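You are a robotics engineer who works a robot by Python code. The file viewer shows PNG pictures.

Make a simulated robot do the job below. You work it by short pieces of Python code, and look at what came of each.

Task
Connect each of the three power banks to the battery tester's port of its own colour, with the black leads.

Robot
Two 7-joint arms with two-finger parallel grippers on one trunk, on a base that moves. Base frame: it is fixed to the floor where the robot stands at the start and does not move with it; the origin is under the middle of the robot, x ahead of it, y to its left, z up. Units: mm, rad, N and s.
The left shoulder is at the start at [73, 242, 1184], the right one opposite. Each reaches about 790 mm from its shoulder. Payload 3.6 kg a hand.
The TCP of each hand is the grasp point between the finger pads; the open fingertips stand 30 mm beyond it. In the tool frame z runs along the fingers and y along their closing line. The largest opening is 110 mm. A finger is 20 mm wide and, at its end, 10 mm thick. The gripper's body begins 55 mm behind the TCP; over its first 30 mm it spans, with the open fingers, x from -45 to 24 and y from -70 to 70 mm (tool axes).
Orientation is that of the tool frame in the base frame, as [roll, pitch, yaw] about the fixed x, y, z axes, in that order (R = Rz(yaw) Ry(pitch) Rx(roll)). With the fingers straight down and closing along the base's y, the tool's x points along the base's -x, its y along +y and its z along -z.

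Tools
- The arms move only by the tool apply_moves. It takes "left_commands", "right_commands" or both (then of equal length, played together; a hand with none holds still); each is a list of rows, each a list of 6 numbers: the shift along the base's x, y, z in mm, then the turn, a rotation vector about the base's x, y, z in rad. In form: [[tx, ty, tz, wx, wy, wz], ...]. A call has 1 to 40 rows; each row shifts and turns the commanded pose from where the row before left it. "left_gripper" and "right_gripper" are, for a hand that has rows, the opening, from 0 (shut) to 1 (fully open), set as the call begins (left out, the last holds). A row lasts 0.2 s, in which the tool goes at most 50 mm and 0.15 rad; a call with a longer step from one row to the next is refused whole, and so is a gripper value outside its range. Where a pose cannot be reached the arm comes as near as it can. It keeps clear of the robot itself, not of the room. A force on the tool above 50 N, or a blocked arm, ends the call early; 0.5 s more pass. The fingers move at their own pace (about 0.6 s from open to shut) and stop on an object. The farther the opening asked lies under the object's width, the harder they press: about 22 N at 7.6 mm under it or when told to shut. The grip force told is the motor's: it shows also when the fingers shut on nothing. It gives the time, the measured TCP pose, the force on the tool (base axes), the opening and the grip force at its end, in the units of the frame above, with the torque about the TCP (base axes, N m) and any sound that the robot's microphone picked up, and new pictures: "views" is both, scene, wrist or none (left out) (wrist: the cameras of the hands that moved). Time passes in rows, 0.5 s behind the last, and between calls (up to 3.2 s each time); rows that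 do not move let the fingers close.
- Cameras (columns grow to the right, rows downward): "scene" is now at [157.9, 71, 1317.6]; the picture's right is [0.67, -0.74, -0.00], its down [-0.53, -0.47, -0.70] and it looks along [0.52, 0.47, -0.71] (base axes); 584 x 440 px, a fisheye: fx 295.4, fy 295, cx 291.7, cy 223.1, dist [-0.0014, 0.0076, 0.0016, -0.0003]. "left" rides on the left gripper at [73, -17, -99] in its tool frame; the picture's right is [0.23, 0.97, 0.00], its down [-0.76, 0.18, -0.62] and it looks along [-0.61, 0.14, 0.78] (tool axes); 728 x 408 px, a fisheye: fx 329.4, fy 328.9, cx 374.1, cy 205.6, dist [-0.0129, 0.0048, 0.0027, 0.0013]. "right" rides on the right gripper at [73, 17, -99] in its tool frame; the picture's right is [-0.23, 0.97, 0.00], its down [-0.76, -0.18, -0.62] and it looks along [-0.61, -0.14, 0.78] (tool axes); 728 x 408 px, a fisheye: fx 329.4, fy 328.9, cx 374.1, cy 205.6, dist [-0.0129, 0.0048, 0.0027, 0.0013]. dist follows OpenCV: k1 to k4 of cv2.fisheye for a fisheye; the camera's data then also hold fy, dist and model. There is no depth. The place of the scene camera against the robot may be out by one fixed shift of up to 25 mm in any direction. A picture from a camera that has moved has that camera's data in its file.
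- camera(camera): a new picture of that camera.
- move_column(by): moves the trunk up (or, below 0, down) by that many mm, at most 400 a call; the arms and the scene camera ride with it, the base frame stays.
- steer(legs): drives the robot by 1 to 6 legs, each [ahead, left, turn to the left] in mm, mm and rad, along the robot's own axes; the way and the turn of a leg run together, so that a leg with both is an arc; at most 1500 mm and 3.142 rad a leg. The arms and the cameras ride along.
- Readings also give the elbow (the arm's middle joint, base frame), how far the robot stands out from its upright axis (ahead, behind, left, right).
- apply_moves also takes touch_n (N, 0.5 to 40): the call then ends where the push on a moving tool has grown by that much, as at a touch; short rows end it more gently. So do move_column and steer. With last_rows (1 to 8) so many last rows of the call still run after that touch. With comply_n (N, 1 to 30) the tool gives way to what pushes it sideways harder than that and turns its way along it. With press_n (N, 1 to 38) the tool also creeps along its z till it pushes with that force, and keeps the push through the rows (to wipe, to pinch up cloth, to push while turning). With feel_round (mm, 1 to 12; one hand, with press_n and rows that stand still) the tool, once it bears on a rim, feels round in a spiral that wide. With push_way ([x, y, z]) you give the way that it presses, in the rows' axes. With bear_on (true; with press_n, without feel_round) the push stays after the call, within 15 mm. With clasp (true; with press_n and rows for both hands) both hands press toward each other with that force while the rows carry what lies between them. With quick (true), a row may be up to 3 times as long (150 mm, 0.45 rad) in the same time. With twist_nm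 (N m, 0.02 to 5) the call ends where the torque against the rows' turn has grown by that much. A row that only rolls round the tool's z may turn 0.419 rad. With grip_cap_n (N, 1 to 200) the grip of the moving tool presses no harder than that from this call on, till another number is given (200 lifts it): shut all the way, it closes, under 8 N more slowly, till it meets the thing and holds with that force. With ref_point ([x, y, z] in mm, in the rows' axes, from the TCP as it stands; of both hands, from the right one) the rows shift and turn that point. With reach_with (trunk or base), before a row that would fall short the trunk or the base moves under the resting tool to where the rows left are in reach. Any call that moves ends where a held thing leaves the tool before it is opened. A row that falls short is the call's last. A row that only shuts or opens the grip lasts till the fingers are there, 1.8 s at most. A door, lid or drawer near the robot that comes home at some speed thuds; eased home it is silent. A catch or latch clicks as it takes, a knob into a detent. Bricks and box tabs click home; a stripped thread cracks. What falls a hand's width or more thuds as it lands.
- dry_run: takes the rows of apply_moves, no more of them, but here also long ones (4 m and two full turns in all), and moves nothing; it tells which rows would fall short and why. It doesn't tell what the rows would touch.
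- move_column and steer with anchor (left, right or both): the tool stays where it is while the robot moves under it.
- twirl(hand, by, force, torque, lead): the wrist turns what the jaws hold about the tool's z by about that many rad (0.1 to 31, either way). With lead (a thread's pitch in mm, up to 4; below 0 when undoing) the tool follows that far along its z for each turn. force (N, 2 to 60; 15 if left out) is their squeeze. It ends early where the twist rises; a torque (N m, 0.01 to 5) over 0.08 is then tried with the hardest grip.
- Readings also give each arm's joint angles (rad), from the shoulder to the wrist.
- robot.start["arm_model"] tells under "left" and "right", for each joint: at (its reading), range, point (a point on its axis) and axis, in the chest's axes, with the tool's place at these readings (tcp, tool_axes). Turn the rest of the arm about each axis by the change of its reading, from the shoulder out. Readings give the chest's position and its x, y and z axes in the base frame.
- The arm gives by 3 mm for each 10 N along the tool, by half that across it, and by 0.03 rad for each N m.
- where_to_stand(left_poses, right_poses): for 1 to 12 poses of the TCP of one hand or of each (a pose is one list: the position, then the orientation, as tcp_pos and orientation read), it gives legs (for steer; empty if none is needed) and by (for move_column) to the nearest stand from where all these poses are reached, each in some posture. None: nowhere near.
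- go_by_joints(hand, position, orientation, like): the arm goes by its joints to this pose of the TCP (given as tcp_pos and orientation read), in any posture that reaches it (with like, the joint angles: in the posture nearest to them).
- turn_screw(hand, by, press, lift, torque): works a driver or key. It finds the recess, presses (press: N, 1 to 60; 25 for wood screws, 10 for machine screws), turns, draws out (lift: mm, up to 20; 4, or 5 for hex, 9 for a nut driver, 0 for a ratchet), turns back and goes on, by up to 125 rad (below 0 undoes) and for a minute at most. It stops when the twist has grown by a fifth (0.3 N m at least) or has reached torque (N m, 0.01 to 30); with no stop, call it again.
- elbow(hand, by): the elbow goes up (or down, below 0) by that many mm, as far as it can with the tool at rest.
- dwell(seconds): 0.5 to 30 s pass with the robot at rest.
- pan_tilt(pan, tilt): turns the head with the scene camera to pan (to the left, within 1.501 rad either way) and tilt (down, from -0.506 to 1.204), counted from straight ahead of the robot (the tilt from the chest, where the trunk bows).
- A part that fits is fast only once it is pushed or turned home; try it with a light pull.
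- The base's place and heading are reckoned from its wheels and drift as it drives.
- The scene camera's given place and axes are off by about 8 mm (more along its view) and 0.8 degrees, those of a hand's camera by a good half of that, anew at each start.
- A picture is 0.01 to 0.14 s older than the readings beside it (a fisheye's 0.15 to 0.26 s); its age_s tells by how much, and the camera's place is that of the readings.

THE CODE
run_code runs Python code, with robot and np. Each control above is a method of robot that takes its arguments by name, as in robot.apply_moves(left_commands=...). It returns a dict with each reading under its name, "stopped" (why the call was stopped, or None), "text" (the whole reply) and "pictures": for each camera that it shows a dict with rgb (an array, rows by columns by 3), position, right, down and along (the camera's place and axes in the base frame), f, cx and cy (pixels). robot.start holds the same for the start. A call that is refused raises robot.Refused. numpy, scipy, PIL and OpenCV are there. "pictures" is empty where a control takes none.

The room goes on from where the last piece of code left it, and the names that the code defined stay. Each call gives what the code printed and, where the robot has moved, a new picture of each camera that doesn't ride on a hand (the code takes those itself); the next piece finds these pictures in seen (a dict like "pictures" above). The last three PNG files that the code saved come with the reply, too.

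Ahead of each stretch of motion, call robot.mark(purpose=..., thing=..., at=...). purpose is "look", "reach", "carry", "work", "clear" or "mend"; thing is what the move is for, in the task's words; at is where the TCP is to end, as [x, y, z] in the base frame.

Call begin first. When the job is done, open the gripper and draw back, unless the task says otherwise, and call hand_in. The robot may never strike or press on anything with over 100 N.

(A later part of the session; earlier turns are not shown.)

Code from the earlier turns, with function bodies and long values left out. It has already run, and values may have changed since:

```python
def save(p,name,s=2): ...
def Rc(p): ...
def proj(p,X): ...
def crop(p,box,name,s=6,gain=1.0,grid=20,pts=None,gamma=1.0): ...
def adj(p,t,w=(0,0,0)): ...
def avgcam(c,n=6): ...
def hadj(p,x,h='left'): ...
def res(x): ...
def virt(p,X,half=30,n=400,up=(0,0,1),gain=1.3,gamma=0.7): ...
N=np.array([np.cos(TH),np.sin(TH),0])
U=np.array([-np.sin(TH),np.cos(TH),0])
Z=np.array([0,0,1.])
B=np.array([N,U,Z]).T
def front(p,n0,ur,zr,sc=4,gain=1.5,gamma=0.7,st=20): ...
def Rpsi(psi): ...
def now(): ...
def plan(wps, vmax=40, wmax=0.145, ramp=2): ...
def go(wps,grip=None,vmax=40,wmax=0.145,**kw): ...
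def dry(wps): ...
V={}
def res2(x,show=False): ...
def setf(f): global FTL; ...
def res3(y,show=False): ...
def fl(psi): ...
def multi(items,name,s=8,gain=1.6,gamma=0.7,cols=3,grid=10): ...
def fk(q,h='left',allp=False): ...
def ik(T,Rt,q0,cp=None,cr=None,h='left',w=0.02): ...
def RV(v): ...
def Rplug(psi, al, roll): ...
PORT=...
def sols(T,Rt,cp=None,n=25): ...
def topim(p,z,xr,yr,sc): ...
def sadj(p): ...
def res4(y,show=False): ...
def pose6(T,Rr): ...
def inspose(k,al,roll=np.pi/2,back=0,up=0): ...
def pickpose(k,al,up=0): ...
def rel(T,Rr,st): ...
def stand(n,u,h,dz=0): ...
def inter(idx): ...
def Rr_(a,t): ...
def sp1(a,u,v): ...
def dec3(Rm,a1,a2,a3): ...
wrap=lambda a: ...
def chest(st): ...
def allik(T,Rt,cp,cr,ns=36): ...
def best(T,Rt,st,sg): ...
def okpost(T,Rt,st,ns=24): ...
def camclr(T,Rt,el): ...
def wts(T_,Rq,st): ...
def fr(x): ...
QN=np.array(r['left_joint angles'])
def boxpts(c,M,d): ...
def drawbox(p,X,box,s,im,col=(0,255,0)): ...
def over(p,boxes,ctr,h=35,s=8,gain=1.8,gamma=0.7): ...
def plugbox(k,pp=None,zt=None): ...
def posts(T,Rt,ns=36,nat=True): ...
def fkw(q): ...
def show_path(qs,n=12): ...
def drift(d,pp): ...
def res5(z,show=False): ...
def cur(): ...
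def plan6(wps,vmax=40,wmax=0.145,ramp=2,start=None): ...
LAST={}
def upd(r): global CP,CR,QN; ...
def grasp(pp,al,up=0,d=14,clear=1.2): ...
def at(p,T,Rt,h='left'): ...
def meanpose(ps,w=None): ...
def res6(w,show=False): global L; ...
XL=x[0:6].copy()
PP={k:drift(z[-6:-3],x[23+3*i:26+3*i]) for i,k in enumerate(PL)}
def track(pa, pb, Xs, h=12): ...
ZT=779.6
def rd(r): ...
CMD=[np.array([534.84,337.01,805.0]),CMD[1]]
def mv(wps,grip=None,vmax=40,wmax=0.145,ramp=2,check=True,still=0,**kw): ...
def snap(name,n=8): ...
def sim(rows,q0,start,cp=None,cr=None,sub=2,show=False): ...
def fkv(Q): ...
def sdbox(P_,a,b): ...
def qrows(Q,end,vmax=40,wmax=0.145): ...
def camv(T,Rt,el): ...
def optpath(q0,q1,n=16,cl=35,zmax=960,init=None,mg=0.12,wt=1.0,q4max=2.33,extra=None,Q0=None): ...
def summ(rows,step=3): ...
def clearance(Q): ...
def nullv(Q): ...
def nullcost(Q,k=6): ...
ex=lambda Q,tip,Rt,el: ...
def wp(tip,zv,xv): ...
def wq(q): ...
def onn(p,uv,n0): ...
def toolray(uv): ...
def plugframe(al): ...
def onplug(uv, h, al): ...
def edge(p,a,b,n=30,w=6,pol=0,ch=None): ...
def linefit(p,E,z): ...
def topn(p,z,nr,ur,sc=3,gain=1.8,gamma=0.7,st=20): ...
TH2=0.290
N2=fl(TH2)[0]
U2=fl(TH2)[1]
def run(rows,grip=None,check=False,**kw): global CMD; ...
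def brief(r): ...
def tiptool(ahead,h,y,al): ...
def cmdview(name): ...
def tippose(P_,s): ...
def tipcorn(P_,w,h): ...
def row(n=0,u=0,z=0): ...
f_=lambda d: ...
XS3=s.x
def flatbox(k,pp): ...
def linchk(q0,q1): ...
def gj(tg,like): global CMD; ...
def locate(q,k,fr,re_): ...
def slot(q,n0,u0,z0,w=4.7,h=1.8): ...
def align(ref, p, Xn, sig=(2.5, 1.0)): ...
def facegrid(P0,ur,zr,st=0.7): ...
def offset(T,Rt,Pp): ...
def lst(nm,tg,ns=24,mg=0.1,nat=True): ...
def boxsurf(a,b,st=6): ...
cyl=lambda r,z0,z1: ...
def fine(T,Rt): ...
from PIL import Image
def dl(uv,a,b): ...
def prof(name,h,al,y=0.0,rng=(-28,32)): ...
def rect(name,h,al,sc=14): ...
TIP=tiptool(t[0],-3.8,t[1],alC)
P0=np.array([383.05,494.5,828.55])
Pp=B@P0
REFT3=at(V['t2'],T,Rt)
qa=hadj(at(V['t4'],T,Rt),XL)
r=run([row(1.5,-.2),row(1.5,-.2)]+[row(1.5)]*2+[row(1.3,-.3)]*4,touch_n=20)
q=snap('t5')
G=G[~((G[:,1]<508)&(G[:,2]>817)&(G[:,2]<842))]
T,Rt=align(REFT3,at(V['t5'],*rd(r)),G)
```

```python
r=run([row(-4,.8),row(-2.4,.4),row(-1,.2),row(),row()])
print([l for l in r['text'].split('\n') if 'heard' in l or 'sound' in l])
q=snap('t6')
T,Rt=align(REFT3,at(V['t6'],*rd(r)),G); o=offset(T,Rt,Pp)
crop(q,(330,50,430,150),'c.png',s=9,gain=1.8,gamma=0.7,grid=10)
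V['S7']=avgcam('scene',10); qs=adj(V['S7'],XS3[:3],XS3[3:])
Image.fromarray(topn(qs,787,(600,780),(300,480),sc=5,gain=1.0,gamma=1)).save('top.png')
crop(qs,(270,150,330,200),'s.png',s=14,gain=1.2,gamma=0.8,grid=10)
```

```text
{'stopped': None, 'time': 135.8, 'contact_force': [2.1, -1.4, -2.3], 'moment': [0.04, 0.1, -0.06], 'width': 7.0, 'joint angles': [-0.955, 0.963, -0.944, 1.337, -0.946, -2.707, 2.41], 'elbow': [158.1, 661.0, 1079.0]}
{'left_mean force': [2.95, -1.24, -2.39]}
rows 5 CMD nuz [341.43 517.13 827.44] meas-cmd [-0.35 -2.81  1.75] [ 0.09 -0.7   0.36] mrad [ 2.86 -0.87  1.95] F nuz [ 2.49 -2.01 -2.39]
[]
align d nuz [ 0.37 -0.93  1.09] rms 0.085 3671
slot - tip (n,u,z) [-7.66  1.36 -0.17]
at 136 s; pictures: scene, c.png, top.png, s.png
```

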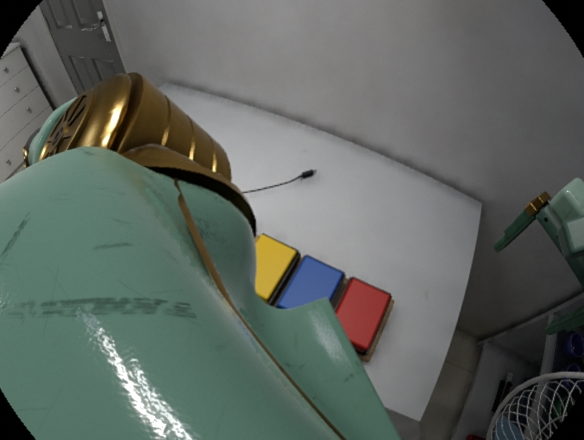

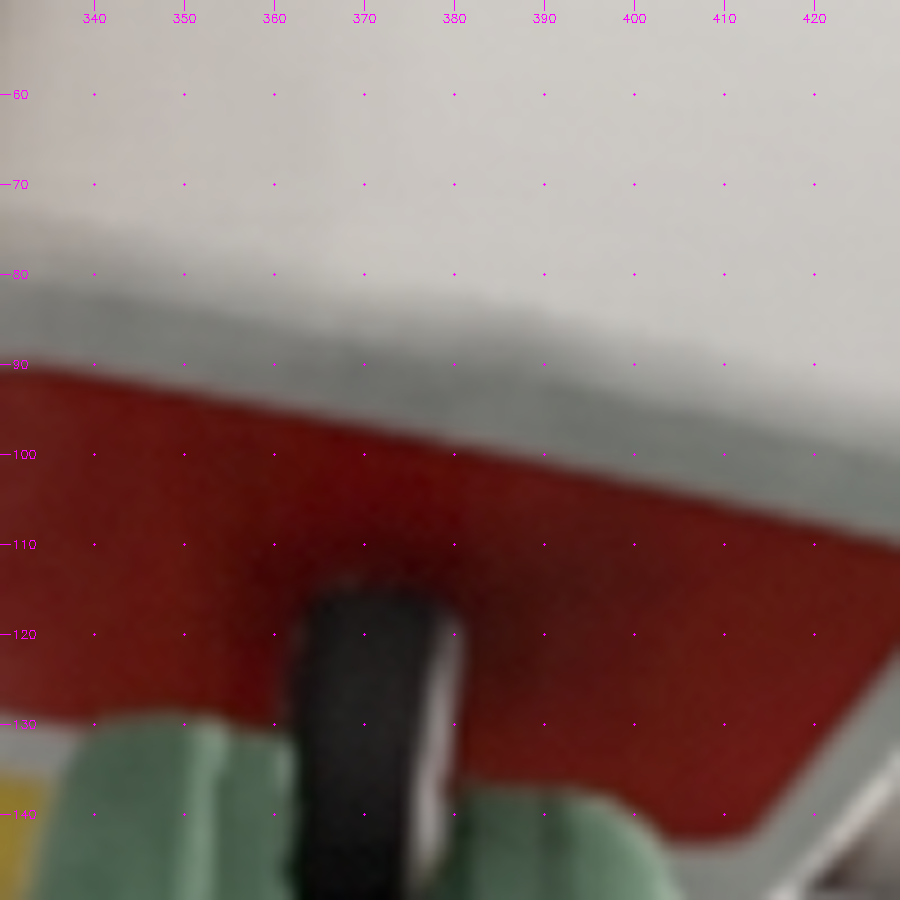

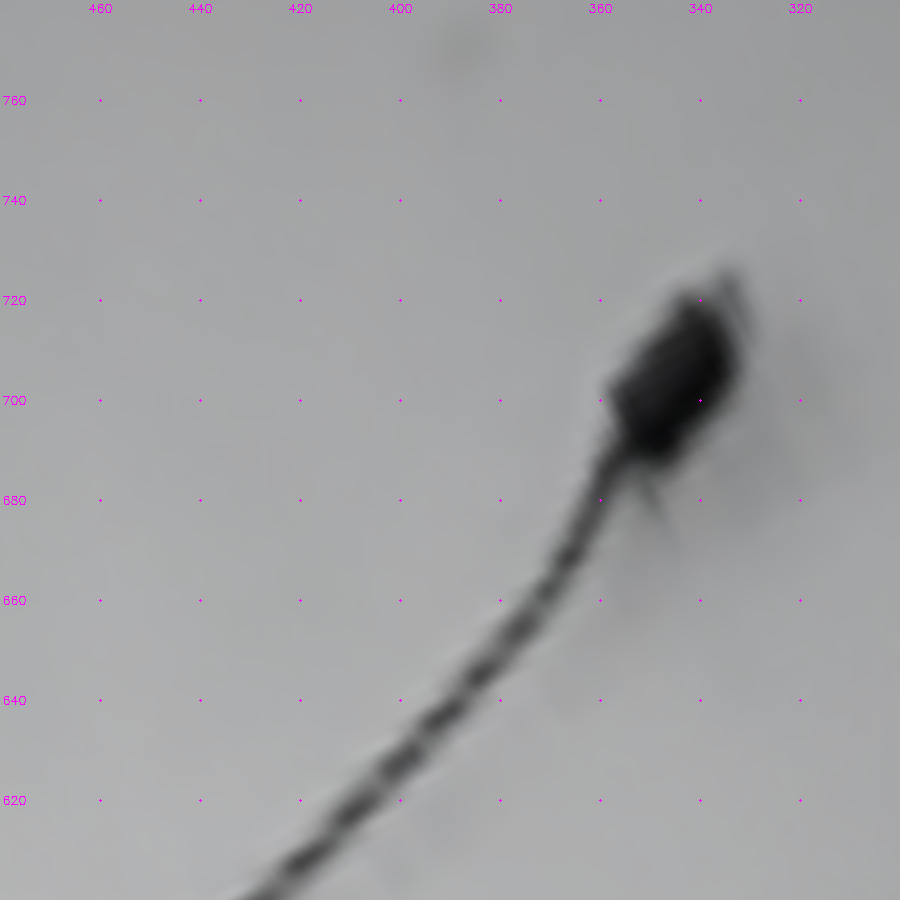

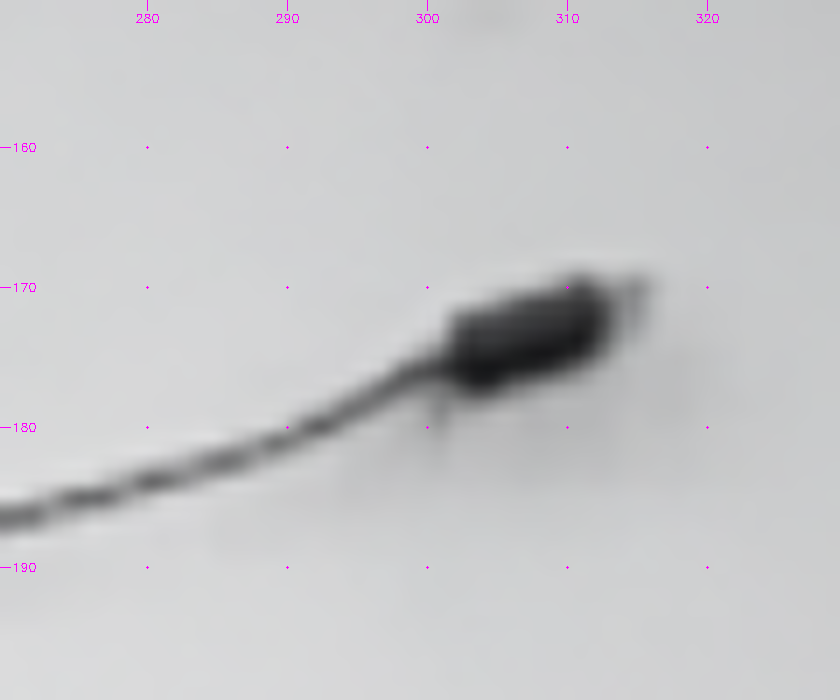

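```python
c=B@np.array([703.5,345,0]); PP['A3']=np.array([c[0],c[1],-0.38])
Image.fromarray(over(qs,[plugbox('A3')],np.r_[c[:2],ZT+8],h=16,s=24,gain=1.2,gamma=0.8)).save('o.png')
alA=np.radians(53)
for dps in (0,-0.1,-0.2): print(dps,fine(*grasp(PP['A3']+[0,0,dps],alA,0,16,0.8)))
T0,R0=CMD
for dps in (-0.1,):
    ppA=PP['A3']+[0,0,dps]; hov=grasp(ppA,alA,22,16,0.8)
    back=(T0-38*R0[:,2]+4*Z,R0)
    W=[back,wp((342,505,890),(.58,-.8,-.15),(.78,.47,.36)),wp((445,455,922),(.42,-.8,-.42),(.52,-.17,.83)),wp((615,385,880),(.5,-.64,-.58),(.38,-.44,.81)),hov]
    rows=plan6(W,start=tuple(CMD)); print(len(rows)); summ(rows+[[0,0,-22,0,0,0]],2)
```

```text
0 {'rail': 40, 'housing': 51, 'bump': 27, 'flange': 65, 'wrist': 38, 'cam': 131}
-0.1 {'rail': 40, 'housing': 51, 'bump': 27, 'flange': 65, 'wrist': 47, 'cam': 131}
-0.2 {'rail': 40, 'housing': 51, 'bump': 27, 'flange': 65, 'wrist': 57, 'cam': 131}
21
1 [-0.98  0.92 -0.9   1.28 -0.95 -2.73  2.47] tip [355. 506. 828.] el [ 322.  591. 1077.] z [ 0.77 -0.64 -0.  ] x [0.64 0.77 0.  ] env -13 1 cam 110
3 [-1.08  0.96 -0.89  1.29 -0.94 -2.82  2.42] tip [336. 518. 852.] el [ 326.  598. 1098.] z [ 0.72 -0.7  -0.04] x [0.69 0.71 0.11] env 6 1 cam 106
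5 [-1.08  1.17 -1.09  1.47 -0.92 -2.85  2.06] tip [340. 508. 883.] el [ 387.  597. 1120.] z [ 0.61 -0.78 -0.12] x [0.77 0.55 0.31] env 17 1 cam 89
7 [-0.96  1.35 -1.32  1.61 -0.96 -2.79  1.66] tip [353. 497. 901.] el [ 438.  584. 1133.] z [ 0.52 -0.83 -0.2 ] x [0.78 0.36 0.51] env 29 0 cam 69
9 [-0.87  1.51 -1.45  1.75 -1.08 -2.62  1.25] tip [378. 484. 913.] el [ 480.  566. 1154.] z [ 0.46 -0.85 -0.28] x [0.71 0.16 0.68] env 35 0 cam 53
11 [-0.86  1.69 -1.45  1.9  -1.15 -2.45  0.89] tip [415. 467. 921.] el [ 520.  540. 1183.] z [ 0.42 -0.83 -0.36] x [ 0.59 -0.05  0.81] env 43 0 cam 47
13 [-0.87  1.91 -1.36  2.07 -1.1  -2.25  0.64] tip [479. 441. 918.] el [ 563.  495. 1218.] z [ 0.43 -0.77 -0.47] x [ 0.47 -0.25  0.84] env 40 0 cam 56
15 [-0.87  2.1  -1.2   2.15 -1.   -2.04  0.53] tip [549. 412. 902.] el [ 590.  449. 1243.] z [ 0.46 -0.7  -0.54] x [ 0.41 -0.37  0.83] env 50 5 cam 71
17 [-0.89  2.22 -1.01  2.13 -0.88 -1.82  0.47] tip [617. 384. 879.] el [ 605.  412. 1255.] z [ 0.5  -0.64 -0.58] x [ 0.38 -0.44  0.81] env 57 3 cam 86
19 [-0.98  2.24 -0.74  2.03 -0.76 -1.59  0.42] tip [677. 358. 838.] el [ 615.  397. 1238.] z [ 0.55 -0.58 -0.6 ] x [ 0.4  -0.44  0.8 ] env 43 0 cam 100
21 [-1.07  2.22 -0.58  1.94 -0.7  -1.49  0.42] tip [702. 347. 810.] el [ 618.  395. 1220.] z [ 0.58 -0.55 -0.6 ] x [ 0.44 -0.41  0.8 ] env 15 0 cam 105
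22 [-1.15  2.17 -0.48  1.88 -0.72 -1.44  0.37] tip [702. 347. 788.] el [ 616.  407. 1201.] z [ 0.58 -0.55 -0.6 ] x [ 0.44 -0.41  0.8 ] env -7 0 cam 106
max ik err 0.0 min arm clearance 11.0 | every row is in reach
at 136 s; pictures: scene, o.png
```

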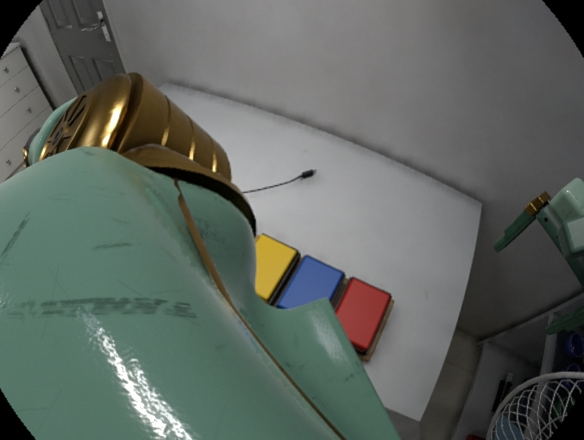

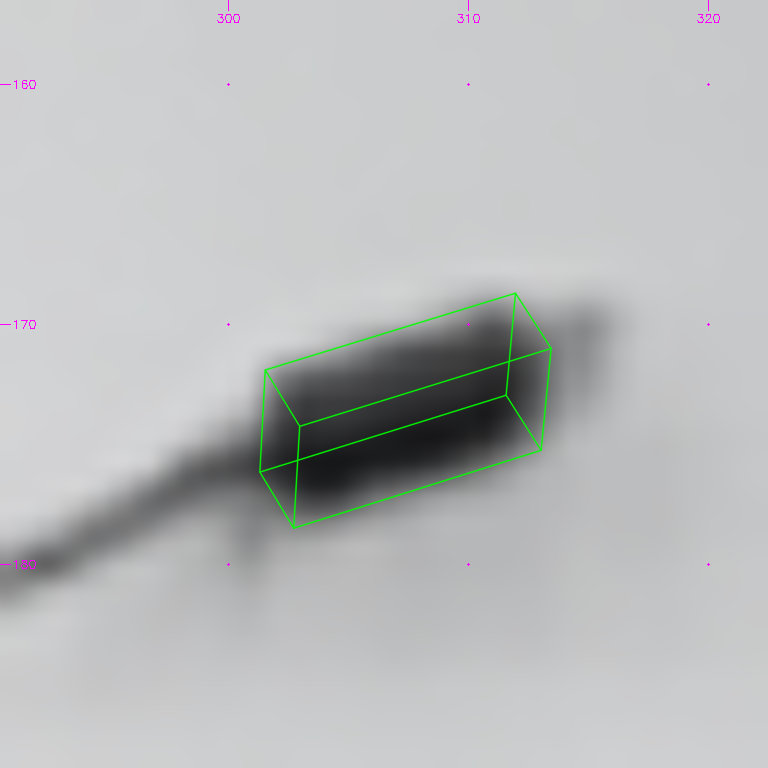

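```python
for dps in (-0.1,-0.22):
    for s_ in posts(*grasp(PP['A3']+[0,0,dps],alA,0,16,0.8),ns=48,nat=False):
        if s_[1][5]<0 and s_[1][1]>1.3 and abs(s_[1][6])<1.2 and s_[0]>0: print(dps,round(s_[0],2),s_[1],s_[2].round())
```

```text
-0.1 0.0 [ 1.73  1.85 -2.56  1.88 -1.52 -0.33 -0.22] [ 451.  581. 1157.]
-0.1 0.18 [ 1.46  1.77 -2.39  1.88 -1.41 -0.46 -0.19] [ 474.  571. 1172.]
-0.1 0.59 [ 0.96  1.71 -1.98  1.88 -1.32 -0.59 -0.14] [ 497.  557. 1185.]
-0.1 0.63 [ 0.19  1.7  -1.29  1.88 -1.24 -0.72 -0.08] [ 519.  541. 1195.]
-0.1 0.63 [-0.38  1.76 -0.81  1.88 -1.15 -0.84 -0.01] [ 540.  522. 1203.]
-0.1 0.47 [-0.68  1.83 -0.6   1.88 -1.07 -0.97  0.06] [ 560.  500. 1208.]
-0.1 0.29 [-0.86  1.92 -0.51  1.88 -0.98 -1.1   0.13] [ 578.  477. 1210.]
-0.1 0.17 [-0.99  2.01 -0.48  1.88 -0.89 -1.22  0.22] [ 593.  452. 1209.]
-0.1 0.07 [-1.09  2.1  -0.47  1.88 -0.8  -1.35  0.3 ] [ 607.  427. 1205.]
-0.1 0.21 [ 2.76  1.39  2.33  1.88 -1.15 -0.84 -0.01] [ 540.  522. 1203.]
-0.1 0.02 [ 2.46  1.31  2.54  1.88 -1.07 -0.97  0.06] [ 560.  500. 1208.]
-0.22 0.14 [ 1.54  1.78 -2.42  1.81 -1.88 -0.42  0.18] [ 471.  572. 1169.]
-0.22 0.49 [ 1.1   1.72 -2.08  1.81 -1.7  -0.53  0.12] [ 493.  560. 1182.]
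-0.22 0.7 [ 0.37  1.7  -1.44  1.81 -1.55 -0.66  0.11] [ 514.  544. 1193.]
-0.22 0.7 [-0.27  1.74 -0.9   1.81 -1.42 -0.78  0.12] [ 535.  527. 1201.]
-0.22 0.54 [-0.61  1.81 -0.65  1.81 -1.31 -0.91  0.16] [ 554.  507. 1207.]
-0.22 0.34 [-0.81  1.89 -0.54  1.81 -1.2  -1.03  0.2 ] [ 572.  485. 1210.]
-0.22 0.2 [-0.95  1.98 -0.5   1.81 -1.09 -1.16  0.26] [ 588.  461. 1209.]
-0.22 0.0 [-1.15  2.15 -0.49  1.81 -0.88 -1.42  0.4 ] [ 614.  412. 1200.]
-0.22 0.1 [-1.06  2.07 -0.49  1.81 -0.99 -1.29  0.32] [ 602.  437. 1206.]
-0.22 0.09 [ 2.87  1.4   2.24  1.81 -1.42 -0.78  0.12] [ 535.  527. 1201.]
-0.22 0.07 [ 2.53  1.33  2.5   1.81 -1.31 -0.91  0.16] [ 554.  507. 1207.]
at 136 s; pictures: none, as the robot has not moved
```

```python
robot.mark(purpose='clear',thing="narrow plug in the tester's red port",at=list(map(float,back[0])))
r=run([row(1.2,-0.4,-0.2)],grip=25)
p=robot.camera(camera='left')['pictures']['left']; crop(p,(0,0,728,408),'l.png',s=2,gain=1.5,gamma=0.7,grid=0)
```

```text
{'stopped': None, 'time': 136.5, 'contact_force': [0.4, 0.0, -0.5], 'moment': [-0.02, -0.01, 0.01], 'width': 25.0, 'joint angles': [-0.953, 0.962, -0.948, 1.339, -0.948, -2.705, 2.407], 'elbow': [157.8, 660.4, 1075.9]}
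rows 1 CMD nuz [342.63 516.75 827.24] meas-cmd [-2.16 -2.05  2.44] [-1.76 -0.03  0.96] mrad [ 2.14 -0.18  3.58] F nuz [ 0.38 -0.11 -0.5 ]
at 137 s; pictures: scene, l.png
```

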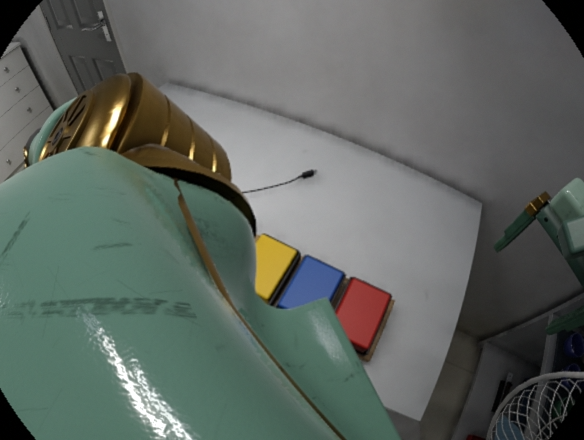

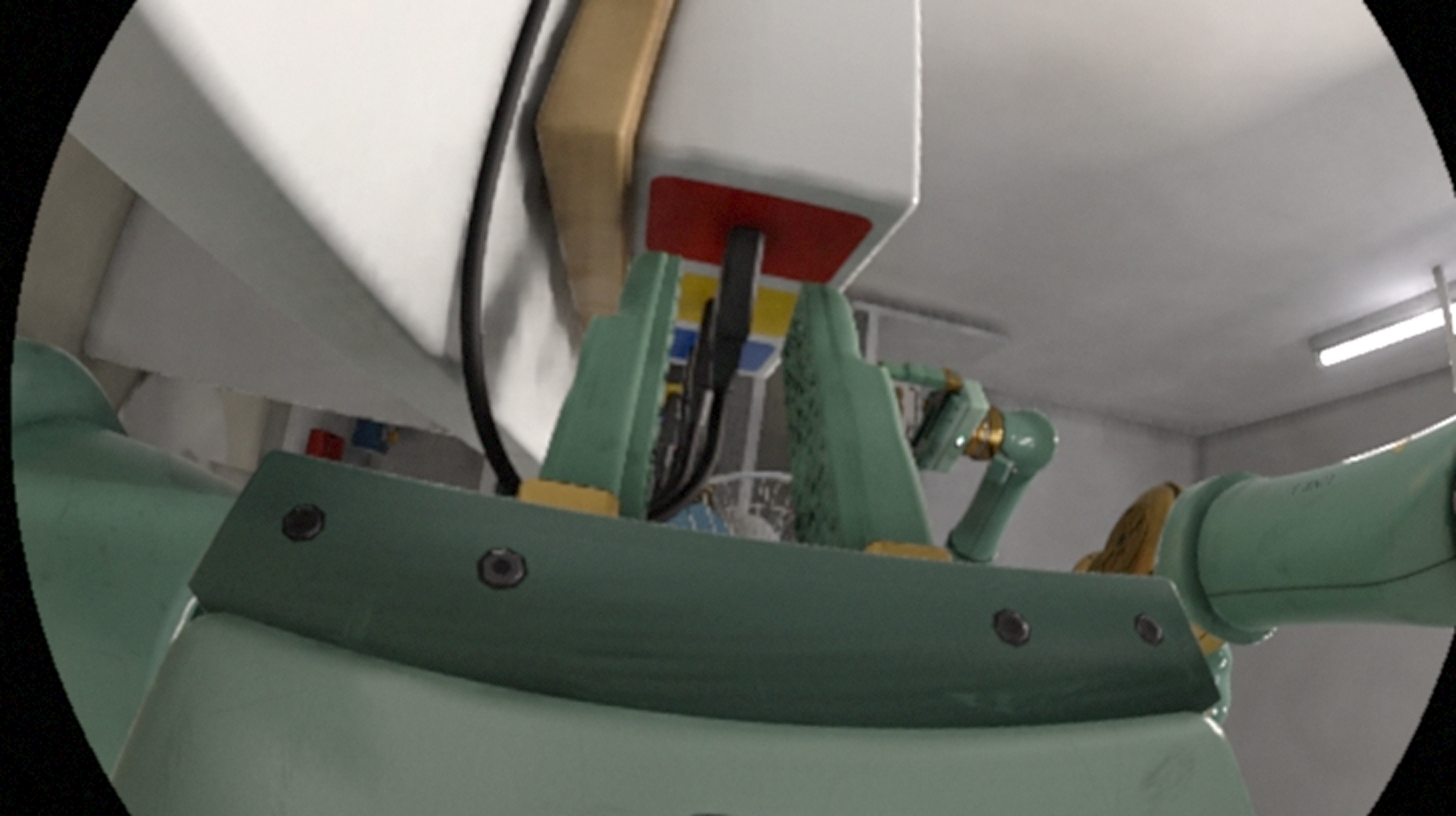

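```python
T0,R0=CMD
ppA=PP['A3']+[0,0,-0.06]; hov=grasp(ppA,alA,22,16,0.8)
back=(T0-40*R0[:,2]+4*Z,R0)
W=[back,wp((343,511,888),(.56,-.81,-.15),(.78,.47,.36)),wp((445,460,922),(.42,-.8,-.42),(.52,-.17,.83)),wp((615,387,880),(.5,-.64,-.58),(.38,-.44,.81)),hov]
rows=plan6(W,start=tuple(CMD)); print(robot.dry_run(left_commands=rows+[[0,0,-22,0,0,0]])['text'])
robot.mark(purpose='reach',thing="wide plug of the third lead",at=list(map(float,hov[0])))
r=run(rows,check=True)
print([l for l in r['text'].split('\n') if 'heard' in l or 'sound' in l])
q=snap('h10'); save(q,'l.png')
Image.fromarray(over(q,[plugbox('A3')],np.r_[PP['A3'][:2],ZT+8],h=50,s=9)).save('o.png')
```

```text
every row is in reach
{'stopped': None, 'time': 141.2, 'contact_force': [1.0, 0.7, 0.3], 'moment': [0.03, 0.0, 0.03], 'width': 25.0, 'joint angles': [-0.885, 2.058, -0.576, 1.962, -0.833, -1.241, 0.213], 'elbow': [448.0, 592.7, 1234.3]}
rows 21 CMD nuz [683.61 362.45 828.44] meas-cmd [-1.29 -1.7   2.76] [-1.08 -0.05  1.96] mrad [ 1.85  0.54 -5.09] F nuz [1.15 0.4  0.3 ]
[]
at 141 s; pictures: scene, l.png, o.png
```

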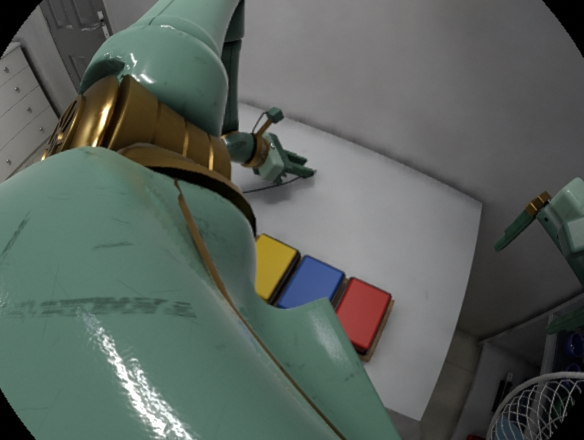

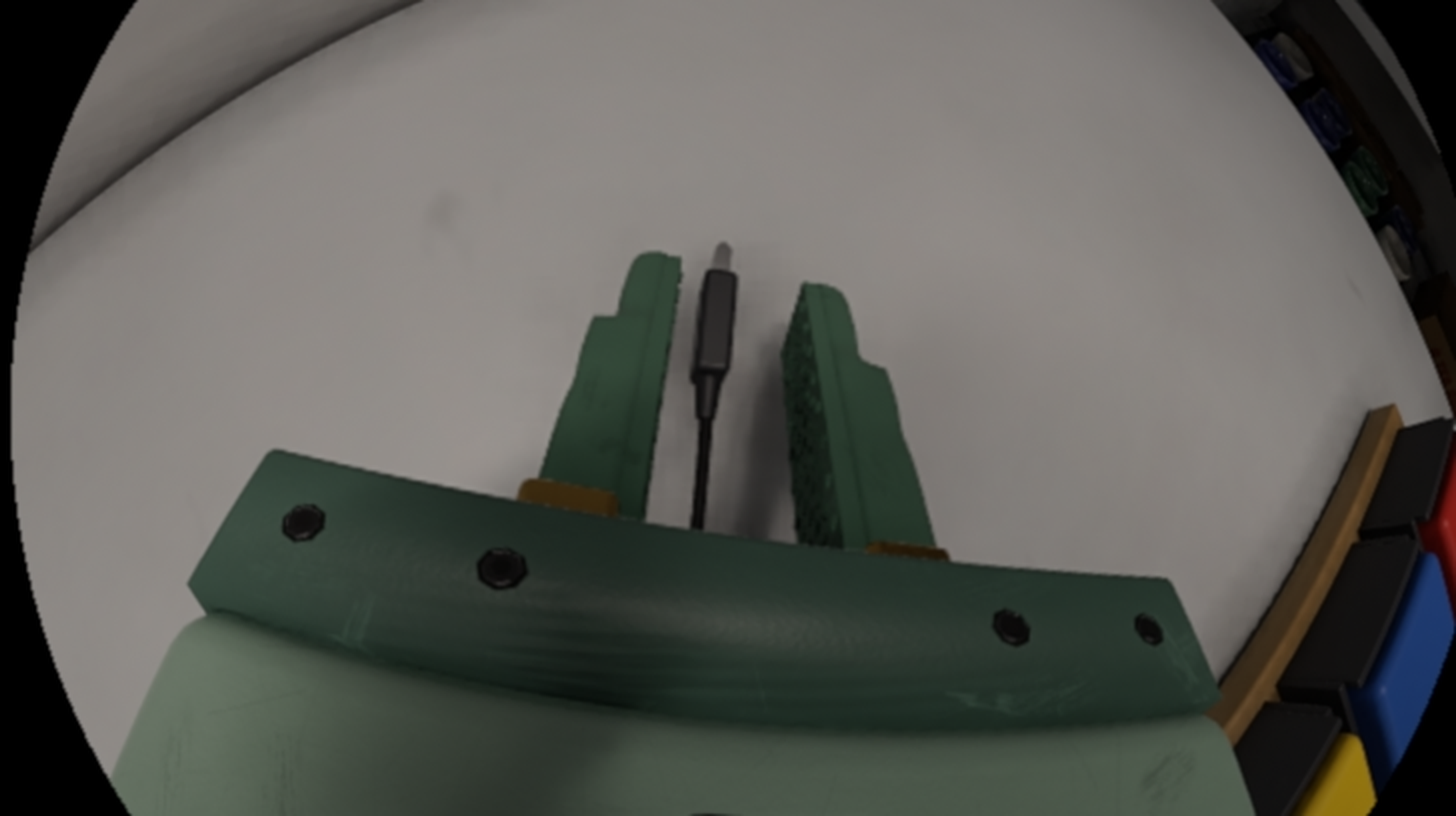

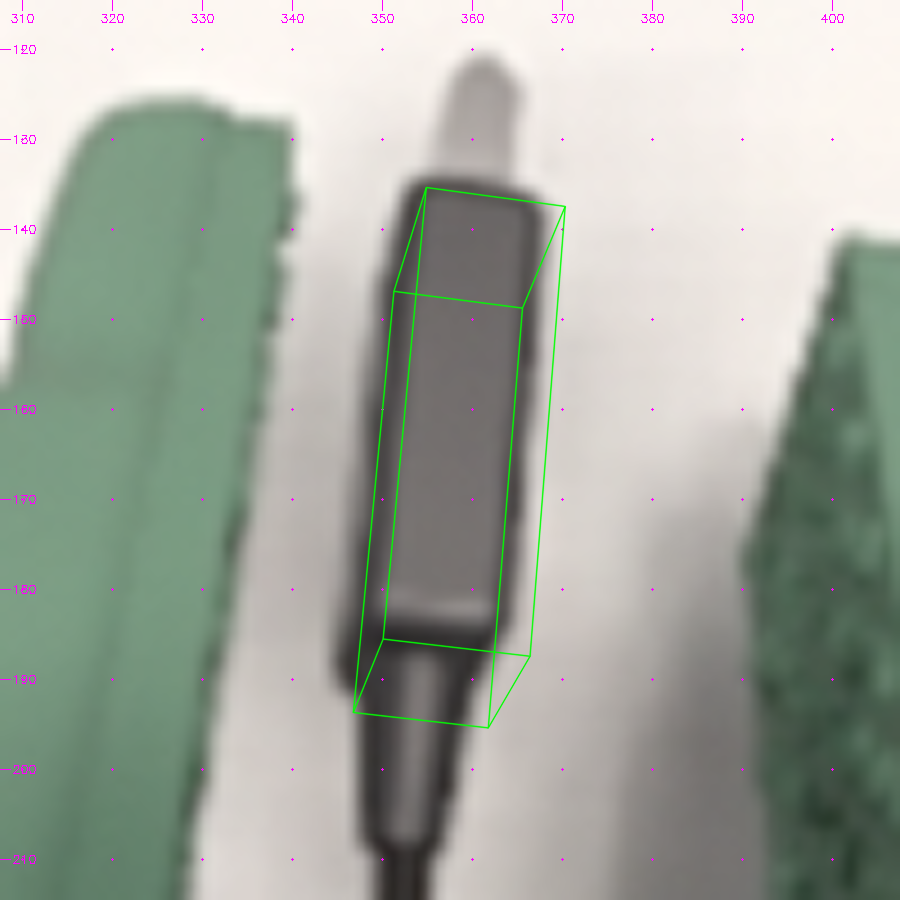

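```python
locate(cmdview('h10'),'A3',(360.3,134.7),(356,184.3))
pp=PP['A3'].copy(); pp[2]-=0.02
g=grasp(pp,alA,0,16.5,0.7); print(fine(*g))
robot.mark(purpose='reach',thing="wide plug of the third lead",at=list(map(float,g[0])))
r=mv([g],vmax=8,ramp=1,touch_n=4)
if not r['stopped']:
    r=run([[0]*6],grip=0)
q=snap('g9'); save(q,'l.png'); crop(q,(320,70,420,190),'c.png',s=8,gain=1.5,gamma=0.7,grid=10)
Image.fromarray(np.vstack([rect(k,5.9,alA) for k in ('g7','g9')])).save('f.png')
```

```text
A3 len 26.7 old [580.76 525.98  -0.38] new [582.07 527.5   -0.38]
{'rail': 40, 'housing': 51, 'bump': 27, 'flange': 64, 'wrist': 40, 'cam': 131}
{'stopped': None, 'time': 142.6, 'contact_force': [1.2, 0.7, 0.6], 'moment': [-0.04, 0.01, -0.02], 'width': 25.0, 'joint angles': [-0.857, 1.897, -0.489, 1.918, -0.874, -1.089, 0.066], 'elbow': [418.7, 620.4, 1209.3]}
rows 4 CMD nuz [684.14 362.96 806.34] meas-cmd [-2.4  -0.82  1.71] [ 0.33 -0.71  0.26] mrad [ 1.25  1.86 -1.5 ] F nuz [1.35 0.34 0.6 ]
{'stopped': None, 'time': 143.2, 'contact_force': [-0.8, 0.5, -0.4], 'moment': [0.02, -0.01, 0.01], 'width': 8.1, 'joint angles': [-0.855, 1.901, -0.49, 1.92, -0.873, -1.089, 0.068], 'elbow': [419.8, 621.5, 1209.7]}
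{'left_mean force': [0.35, -0.21, -0.01]}
rows 1 CMD nuz [684.14 362.96 806.34] meas-cmd [-0.6  -2.38  2.04] [-0.06 -0.59  1.76] mrad [ 0.65  1.05 -0.42] F nuz [ 0.28 -0.3  -0.01]
at 143 s; pictures: scene, l.png, c.png, f.png
```

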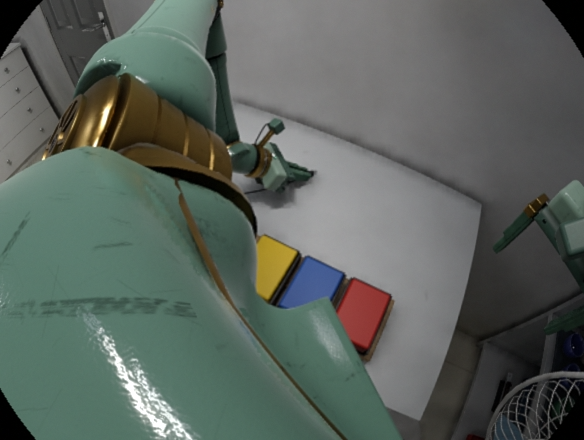

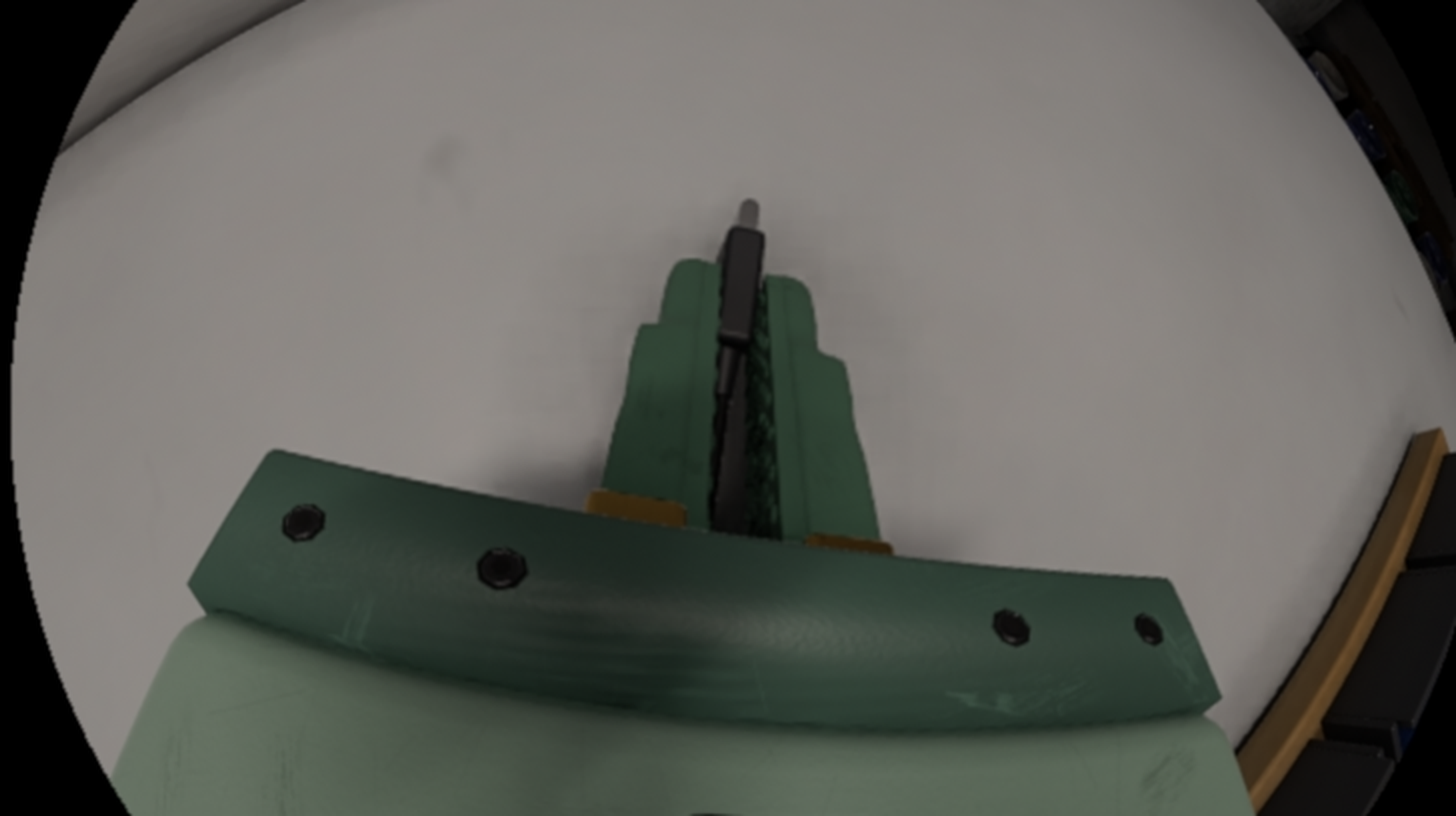

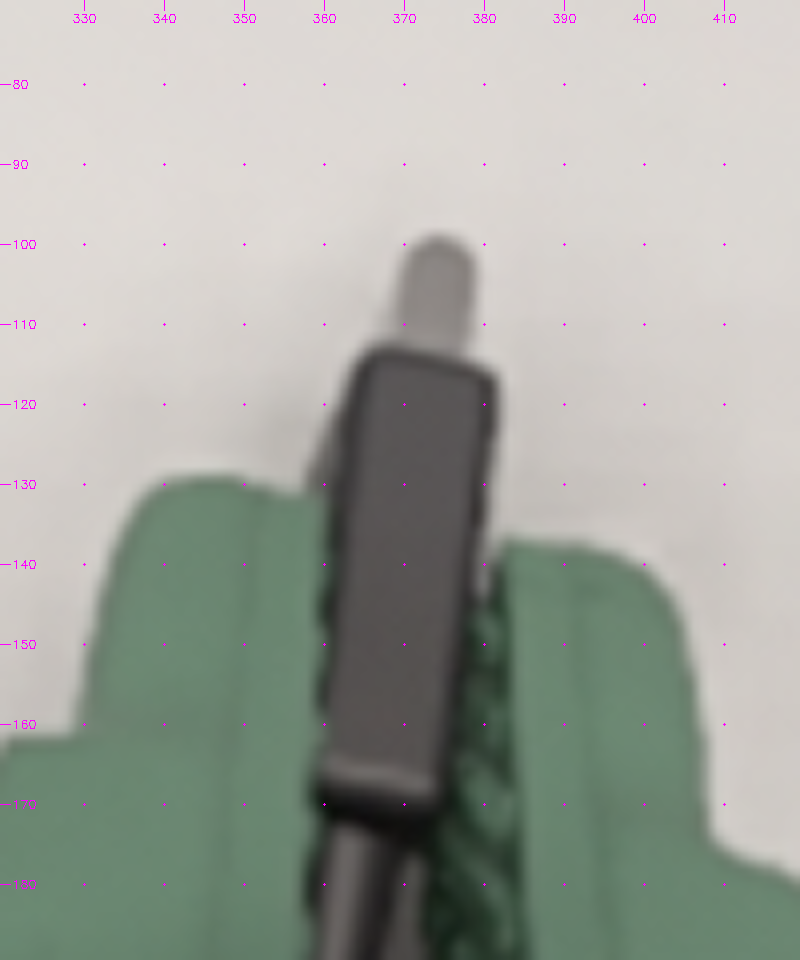

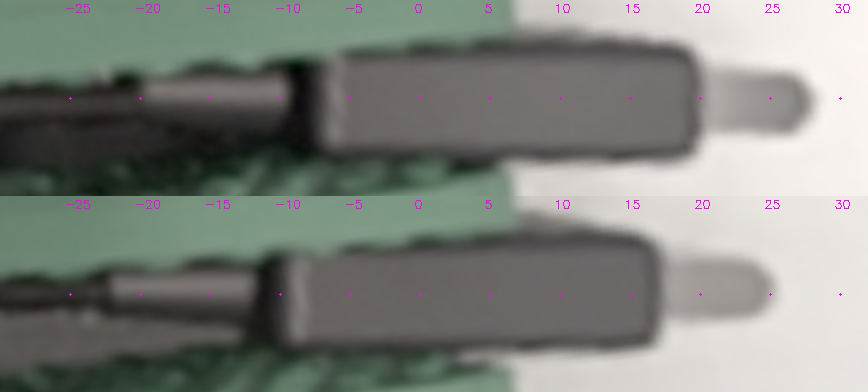

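```python
al=alA
t=onplug((374.7,98.9),3.4,al); print(t)
TIP=tiptool(t[0],-1.9,t[1],al); RI=Rplug(TH2,al,np.pi/2); Pp=B@np.array(PORT['Bred'])
print(fine(*tippose(Pp,10.5)))
T0,R0=CMD; a=tippose(Pp,-30)
W1=[(T0+40*Z-15*N+12*U,R0),wp((590,410,895),(.48,-.67,-.56),(.38,-.42,.82)),wp((430,468,937),(.38,-.84,-.38),(.56,-.13,.8)),wp((295,432,903),(.56,-.82,-.12),(.8,.48,.32))]
W2=[wp((300,320,888),(.7,-.71,-.03),(.71,.7,.06)),wp((322,190,880),(.76,-.65,0),(.65,.76,0)),(a[0]+18*Z+8*U2,RI),tippose(Pp,-16)]
rows=plan6(W1,vmax=32,start=tuple(CMD)); rows2=plan6(W2,vmax=30,start=W1[-1]); print(len(rows),len(rows2)); summ(rows+rows2+[row(14),row(18)],3)
o=sim(rows+rows2,QN,CMD); Q=np.array([v[0] for v in o]); env,body,T,Rt,el=clearance(Q); print(body.min(1).round()[len(rows):])
```

```text
[26.99 -0.36]
{'rail': 6, 'housing': 21, 'bump': 47, 'flange': 54, 'wrist': 70, 'cam': 4}
19 14
1 [-0.81  1.93 -0.55  1.95 -0.86 -1.12  0.09] tip [701. 350. 798.] el [ 577.  479. 1219.] z [ 0.62 -0.5  -0.6 ] x [ 0.47 -0.38  0.8 ] env 3 0 cam 114
4 [-0.62  2.1  -0.98  2.11 -0.94 -1.41  0.29] tip [654. 380. 861.] el [ 578.  457. 1273.] z [ 0.58 -0.56 -0.59] x [ 0.43 -0.41  0.8 ] env 62 3 cam 106
7 [-0.58  2.09 -1.31  2.1  -1.17 -1.76  0.45] tip [575. 416. 901.] el [ 568.  470. 1276.] z [ 0.47 -0.69 -0.55] x [ 0.38 -0.4   0.83] env 53 5 cam 88
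10 [-0.55  1.94 -1.59  2.03 -1.27 -2.1   0.65] tip [488. 450. 927.] el [ 548.  506. 1250.] z [ 0.4  -0.79 -0.47] x [ 0.47 -0.26  0.84] env 49 0 cam 66
13 [-0.51  1.66 -1.8   1.86 -1.23 -2.48  0.96] tip [397. 472. 937.] el [ 508.  551. 1188.] z [ 0.39 -0.87 -0.32] x [ 0.63 -0.01  0.78] env 59 0 cam 47
16 [-0.55  1.37 -1.81  1.79 -1.13 -2.69  1.3 ] tip [329. 453. 921.] el [ 455.  575. 1121.] z [ 0.47 -0.86 -0.18] x [0.78 0.32 0.54] env 59 0 cam 51
19 [-0.6   1.2  -1.74  1.74 -1.09 -2.73  1.51] tip [295. 432. 903.] el [ 414.  581. 1085.] z [ 0.56 -0.82 -0.12] x [0.8  0.5  0.33] env 63 1 cam 62
22 [-0.47  1.1  -1.79  1.86 -1.16 -2.61  1.46] tip [296. 375. 894.] el [ 402.  571. 1053.] z [ 0.65 -0.76 -0.06] x [0.76 0.63 0.16] env 56 1 cam 68
25 [-0.27  0.95 -1.87  2.01 -1.2  -2.43  1.23] tip [304. 289. 886.] el [ 394.  542. 1001.] z [ 0.72 -0.7  -0.02] x [0.7  0.72 0.04] env 58 1 cam 68
28 [-0.09  0.78 -1.87  2.1  -1.15 -2.28  0.99] tip [320. 203. 882.] el [391. 497. 952.] z [ 0.75 -0.66 -0.  ] x [0.66 0.75 0.  ] env 31 9 cam 67
31 [-0.01  0.56 -1.75  1.97 -1.02 -2.21  0.9 ] tip [330. 126. 847.] el [368. 440. 909.] z [ 0.8  -0.59  0.  ] x [ 0.59  0.8  -0.  ] env -12 9 cam 70
34 [ 0.04  0.58 -1.7   1.93 -0.97 -2.15  0.94] tip [360. 115. 825.] el [385. 435. 910.] z [ 0.8  -0.59 -0.  ] x [0.59 0.8  0.  ] env -15 1 cam 77
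35 [ 0.07  0.62 -1.69  1.96 -0.96 -2.12  0.95] tip [378. 115. 825.] el [399. 438. 914.] z [ 0.8  -0.59 -0.  ] x [0.59 0.8  0.  ] env -25 1 cam 79
max ik err 0.0 min arm clearance -15.0 | left hand would fall short: row 28, 29, 30, 31 (row 28: the arm would meet the robot's body; short by 5.0 mm and 0.0 rad; another posture of the arm reaches the last pose; with reach_with the robot looks for a place from which the rows are in reach)
[157. 139. 114.  91.  69.  48.  28.  11.  -2. -14. -31. -57. -62. -61.]
at 143 s; pictures: scene
```

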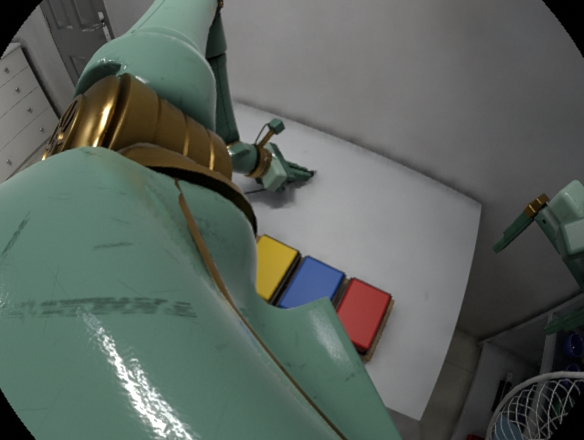

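```python
for s_ in posts(*tippose(Pp,0),ns=60,nat=False):
    if s_[1][5]<0 and s_[0]>0.1 and s_[1][0]<1: print(round(s_[0],2),s_[1],s_[2].round(),round(s_[3]),clearance(s_[1][None])[0][0,5:].min().round())
W2=[wp((310,320,884),(.7,-.71,-.03),(.71,.7,.06)),wp((340,200,874),(.74,-.67,0),(.67,.74,0)),(tippose(Pp,-19)[0]+16*Z+10*U2,RI),tippose(Pp,-16)]
rows2=plan6(W2,vmax=30,start=W1[-1])
rev=[list(-np.array(w)) for w in (rows+rows2)[::-1]]
qb=min(posts(*tippose(Pp,-16),ns=60,nat=False),key=lambda s:np.linalg.norm(s[1]-np.array([-.3,.52,-1.25,1.95,-1.45,-1.7,.8])))[1]
o=sim(rev,qb,list(tippose(Pp,-16))); Q=np.array([v[0] for v in o]); env,body,T,Rt,el=clearance(Q)
for i in range(0,len(Q),3): print(i,Q[i],((T[i]+30*Rt[i][:,2])@B).round(),(el[i]@B).round())
print(robot.dry_run(left_commands=rows+rows2)['text'])
```

```text
0.58 [-0.43  0.52 -1.14  1.94 -1.53 -1.56  0.78] [289. 491. 939.] 104 9.0
0.58 [-0.51  0.48 -1.03  1.94 -1.64 -1.46  0.78] [266. 495. 947.] 108 9.0
0.57 [-0.59  0.44 -0.93  1.94 -1.75 -1.36  0.8 ] [244. 497. 955.] 111 9.0
0.49 [-0.66  0.38 -0.84  1.94 -1.86 -1.27  0.82] [221. 497. 964.] 113 9.0
0.43 [-0.72  0.33 -0.76  1.94 -1.97 -1.19  0.86] [199. 494. 973.] 115 9.0
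0.37 [-0.78  0.26 -0.68  1.94 -2.1  -1.11  0.91] [178. 489. 982.] 115 9.0
0.32 [-0.83  0.2  -0.6   1.94 -2.23 -1.04  0.98] [157. 481. 991.] 115 9.0
0.28 [-0.87  0.13 -0.53  1.94 -2.36 -0.98  1.06] [ 137.  471. 1000.] 115 9.0
0.24 [-0.91  0.05 -0.46  1.94 -2.5  -0.94  1.15] [ 118.  459. 1009.] 115 9.0
0.2 [-0.95 -0.02 -0.4   1.94 -2.65 -0.9   1.26] [ 101.  444. 1018.] 115 9.0
0 [-0.48  0.5  -1.14  1.94 -1.59 -1.56  0.78] [345. 119. 834.] [274. 495. 945.]
3 [-0.61  0.75 -1.15  2.11 -1.64 -1.63  0.87] [341. 183. 870.] [312. 550. 997.]
6 [-0.79  0.93 -1.13  2.05 -1.66 -1.86  1.11] [324. 266. 880.] [ 336.  582. 1051.]
9 [-0.98  1.03 -1.08  1.91 -1.6  -2.12  1.33] [305. 350. 888.] [ 350.  597. 1094.]
12 [-1.14  1.15 -1.03  1.76 -1.52 -2.33  1.38] [296. 423. 901.] [ 376.  602. 1128.]
15 [-1.15  1.26 -1.08  1.76 -1.44 -2.41  1.29] [311. 443. 913.] [ 410.  596. 1139.]
18 [-1.15  1.56 -1.19  1.83 -1.21 -2.56  1.07] [370. 468. 933.] [ 490.  563. 1166.]
21 [-1.14  1.88 -1.22  1.98 -0.96 -2.54  0.87] [458. 460. 934.] [ 563.  499. 1195.]
24 [-1.13  2.14 -1.12  2.09 -0.78 -2.35  0.74] [546. 428. 911.] [ 604.  432. 1215.]
27 [-1.14  2.33 -0.92  2.12 -0.58 -2.08  0.68] [629. 392. 876.] [ 624.  374. 1224.]
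30 [-1.15  2.31 -0.6   2.01 -0.51 -1.66  0.52] [694. 356. 818.] [ 626.  371. 1215.]
left hand would fall short: row 30, 31 (row 30: the arm would meet the robot's body; short by 18.0 mm and 0.035 rad; the last pose is in reach with the trunk moved by 100.0 mm; with reach_with the robot looks for a place from which the rows are in reach)
at 143 s; pictures: scene
```

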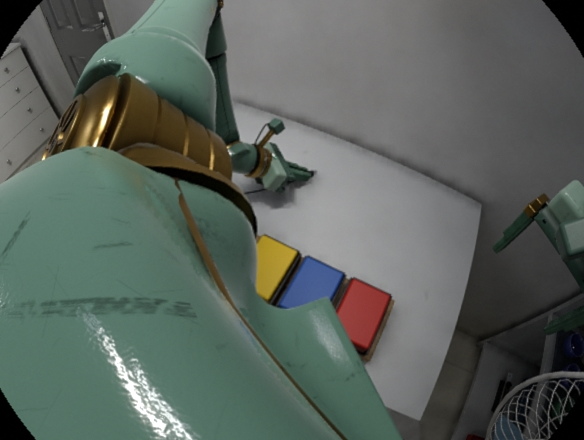

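```python
ps=[pose6(*tippose(Pp,s)) for s in (-40,-16,18)]+[pose6(tippose(Pp,-25)[0]+25*Z+10*U2,RI),pose6(*W1[-1])]
print(robot.where_to_stand(left_poses=ps)['text'])
print(robot.where_to_stand(left_poses=ps[1:3])['text'])
print(LAST['r']['text'])
print({k:robot.start[k] for k in robot.start if 'chest' in k or 'column' in k or 'trunk' in k})
```

```text
legs: [[0.0, -75.0, 0.0]]
by: 0.0
legs: []
by: 100.0
time: 143.2
left_tcp_pos: [557.3, 537.3, 808.1]
left_orientation: [-3.141, -0.924, -0.396]
left_contact_force: [-0.8, 0.5, -0.4]
left_mean force: [0.35, -0.21, -0.01]
left_moment: [0.02, -0.01, 0.01]
left_width: 8.1
left_gripper_force: 21.4
left_joint angles: [-0.855, 1.901, -0.49, 1.92, -0.873, -1.089, 0.068]
left_elbow: [419.8, 621.5, 1209.7]
right_tcp_pos: [473.9, 88.2, 1070.0]
right_orientation: [-3.14, 0.0, 2.771]
right_contact_force: [-0.4, 0.8, -0.1]
right_mean force: [0.26, 0.07, -0.31]
right_moment: [-0.02, 0.01, -0.03]
right_width: 110.1
right_gripper_force: 0.0
right_joint angles: [2.049, 0.03, -1.691, 1.607, -1.78, 1.752, -2.145]
right_elbow: [335.3, -163.4, 1283.3]
left joints allow a turn about the tool's z of: [3.316, -3.142]
trunk travel left (down, up): [-302.0, 461.0]
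robot x, y, heading: [74.6, 176.0, -0.369]
stands out: [465.0, 318.0, 606.0, 299.0]
chest position: [122.2, 157.9, 1187.2]
chest axes: [[0.9221, -0.358, -0.1466], [0.3619, 0.9322, -0.0003], [0.1368, -0.0528, 0.9892]]
head pan, tilt: [1.152, 1.0]
{'trunk travel left (down, up)': [-300.0, 463.0], 'chest position': [52.7, -0.1, 1186.6], 'chest axes': [[0.989, 0.0, -0.1476], [0.0, 1.0, -0.0002], [0.1476, 0.0002, 0.989]]}
at 143 s; pictures: scene
```

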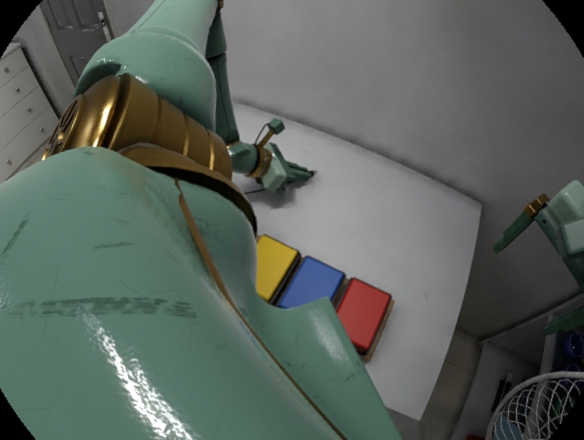

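```python
def ws(L): return robot.where_to_stand(left_poses=[pose6(*p) for p in L])['text'].replace('\n',' ')
for s in (10,0,-8,-16,-24,-32): print(s,ws([tippose(Pp,s)]))
b=tippose(Pp,-16)
for nm,p in (('W1end',W1[-1]),('W1[2]',W1[2]),('W2[0]',W2[0]),('W2[1]',W2[1]),('W2[2]',W2[2]),('back',(tippose(Pp,10)[0]-26*N2+22*U2+3*Z,RI)),('backup',(tippose(Pp,10)[0]-26*N2+30*U2+60*Z,RI))): print(nm,ws([b,p]))
```

```text
10 legs: [] by: 0.0
0 legs: [] by: 0.0
-8 legs: [] by: 100.0
-16 legs: [[0.0, -75.0, 0.0]] by: 0.0
-24 legs: [[0.0, -75.0, 0.0]] by: 0.0
-32 legs: [[0.0, -75.0, 0.0]] by: 0.0
W1end legs: [[0.0, -75.0, 0.0]] by: 0.0
W1[2] legs: [] by: 100.0
W2[0] legs: [] by: 100.0
W2[1] legs: [] by: 100.0
W2[2] legs: [] by: 100.0
back legs: [] by: 100.0
backup legs: [] by: 100.0
at 143 s; pictures: scene
```

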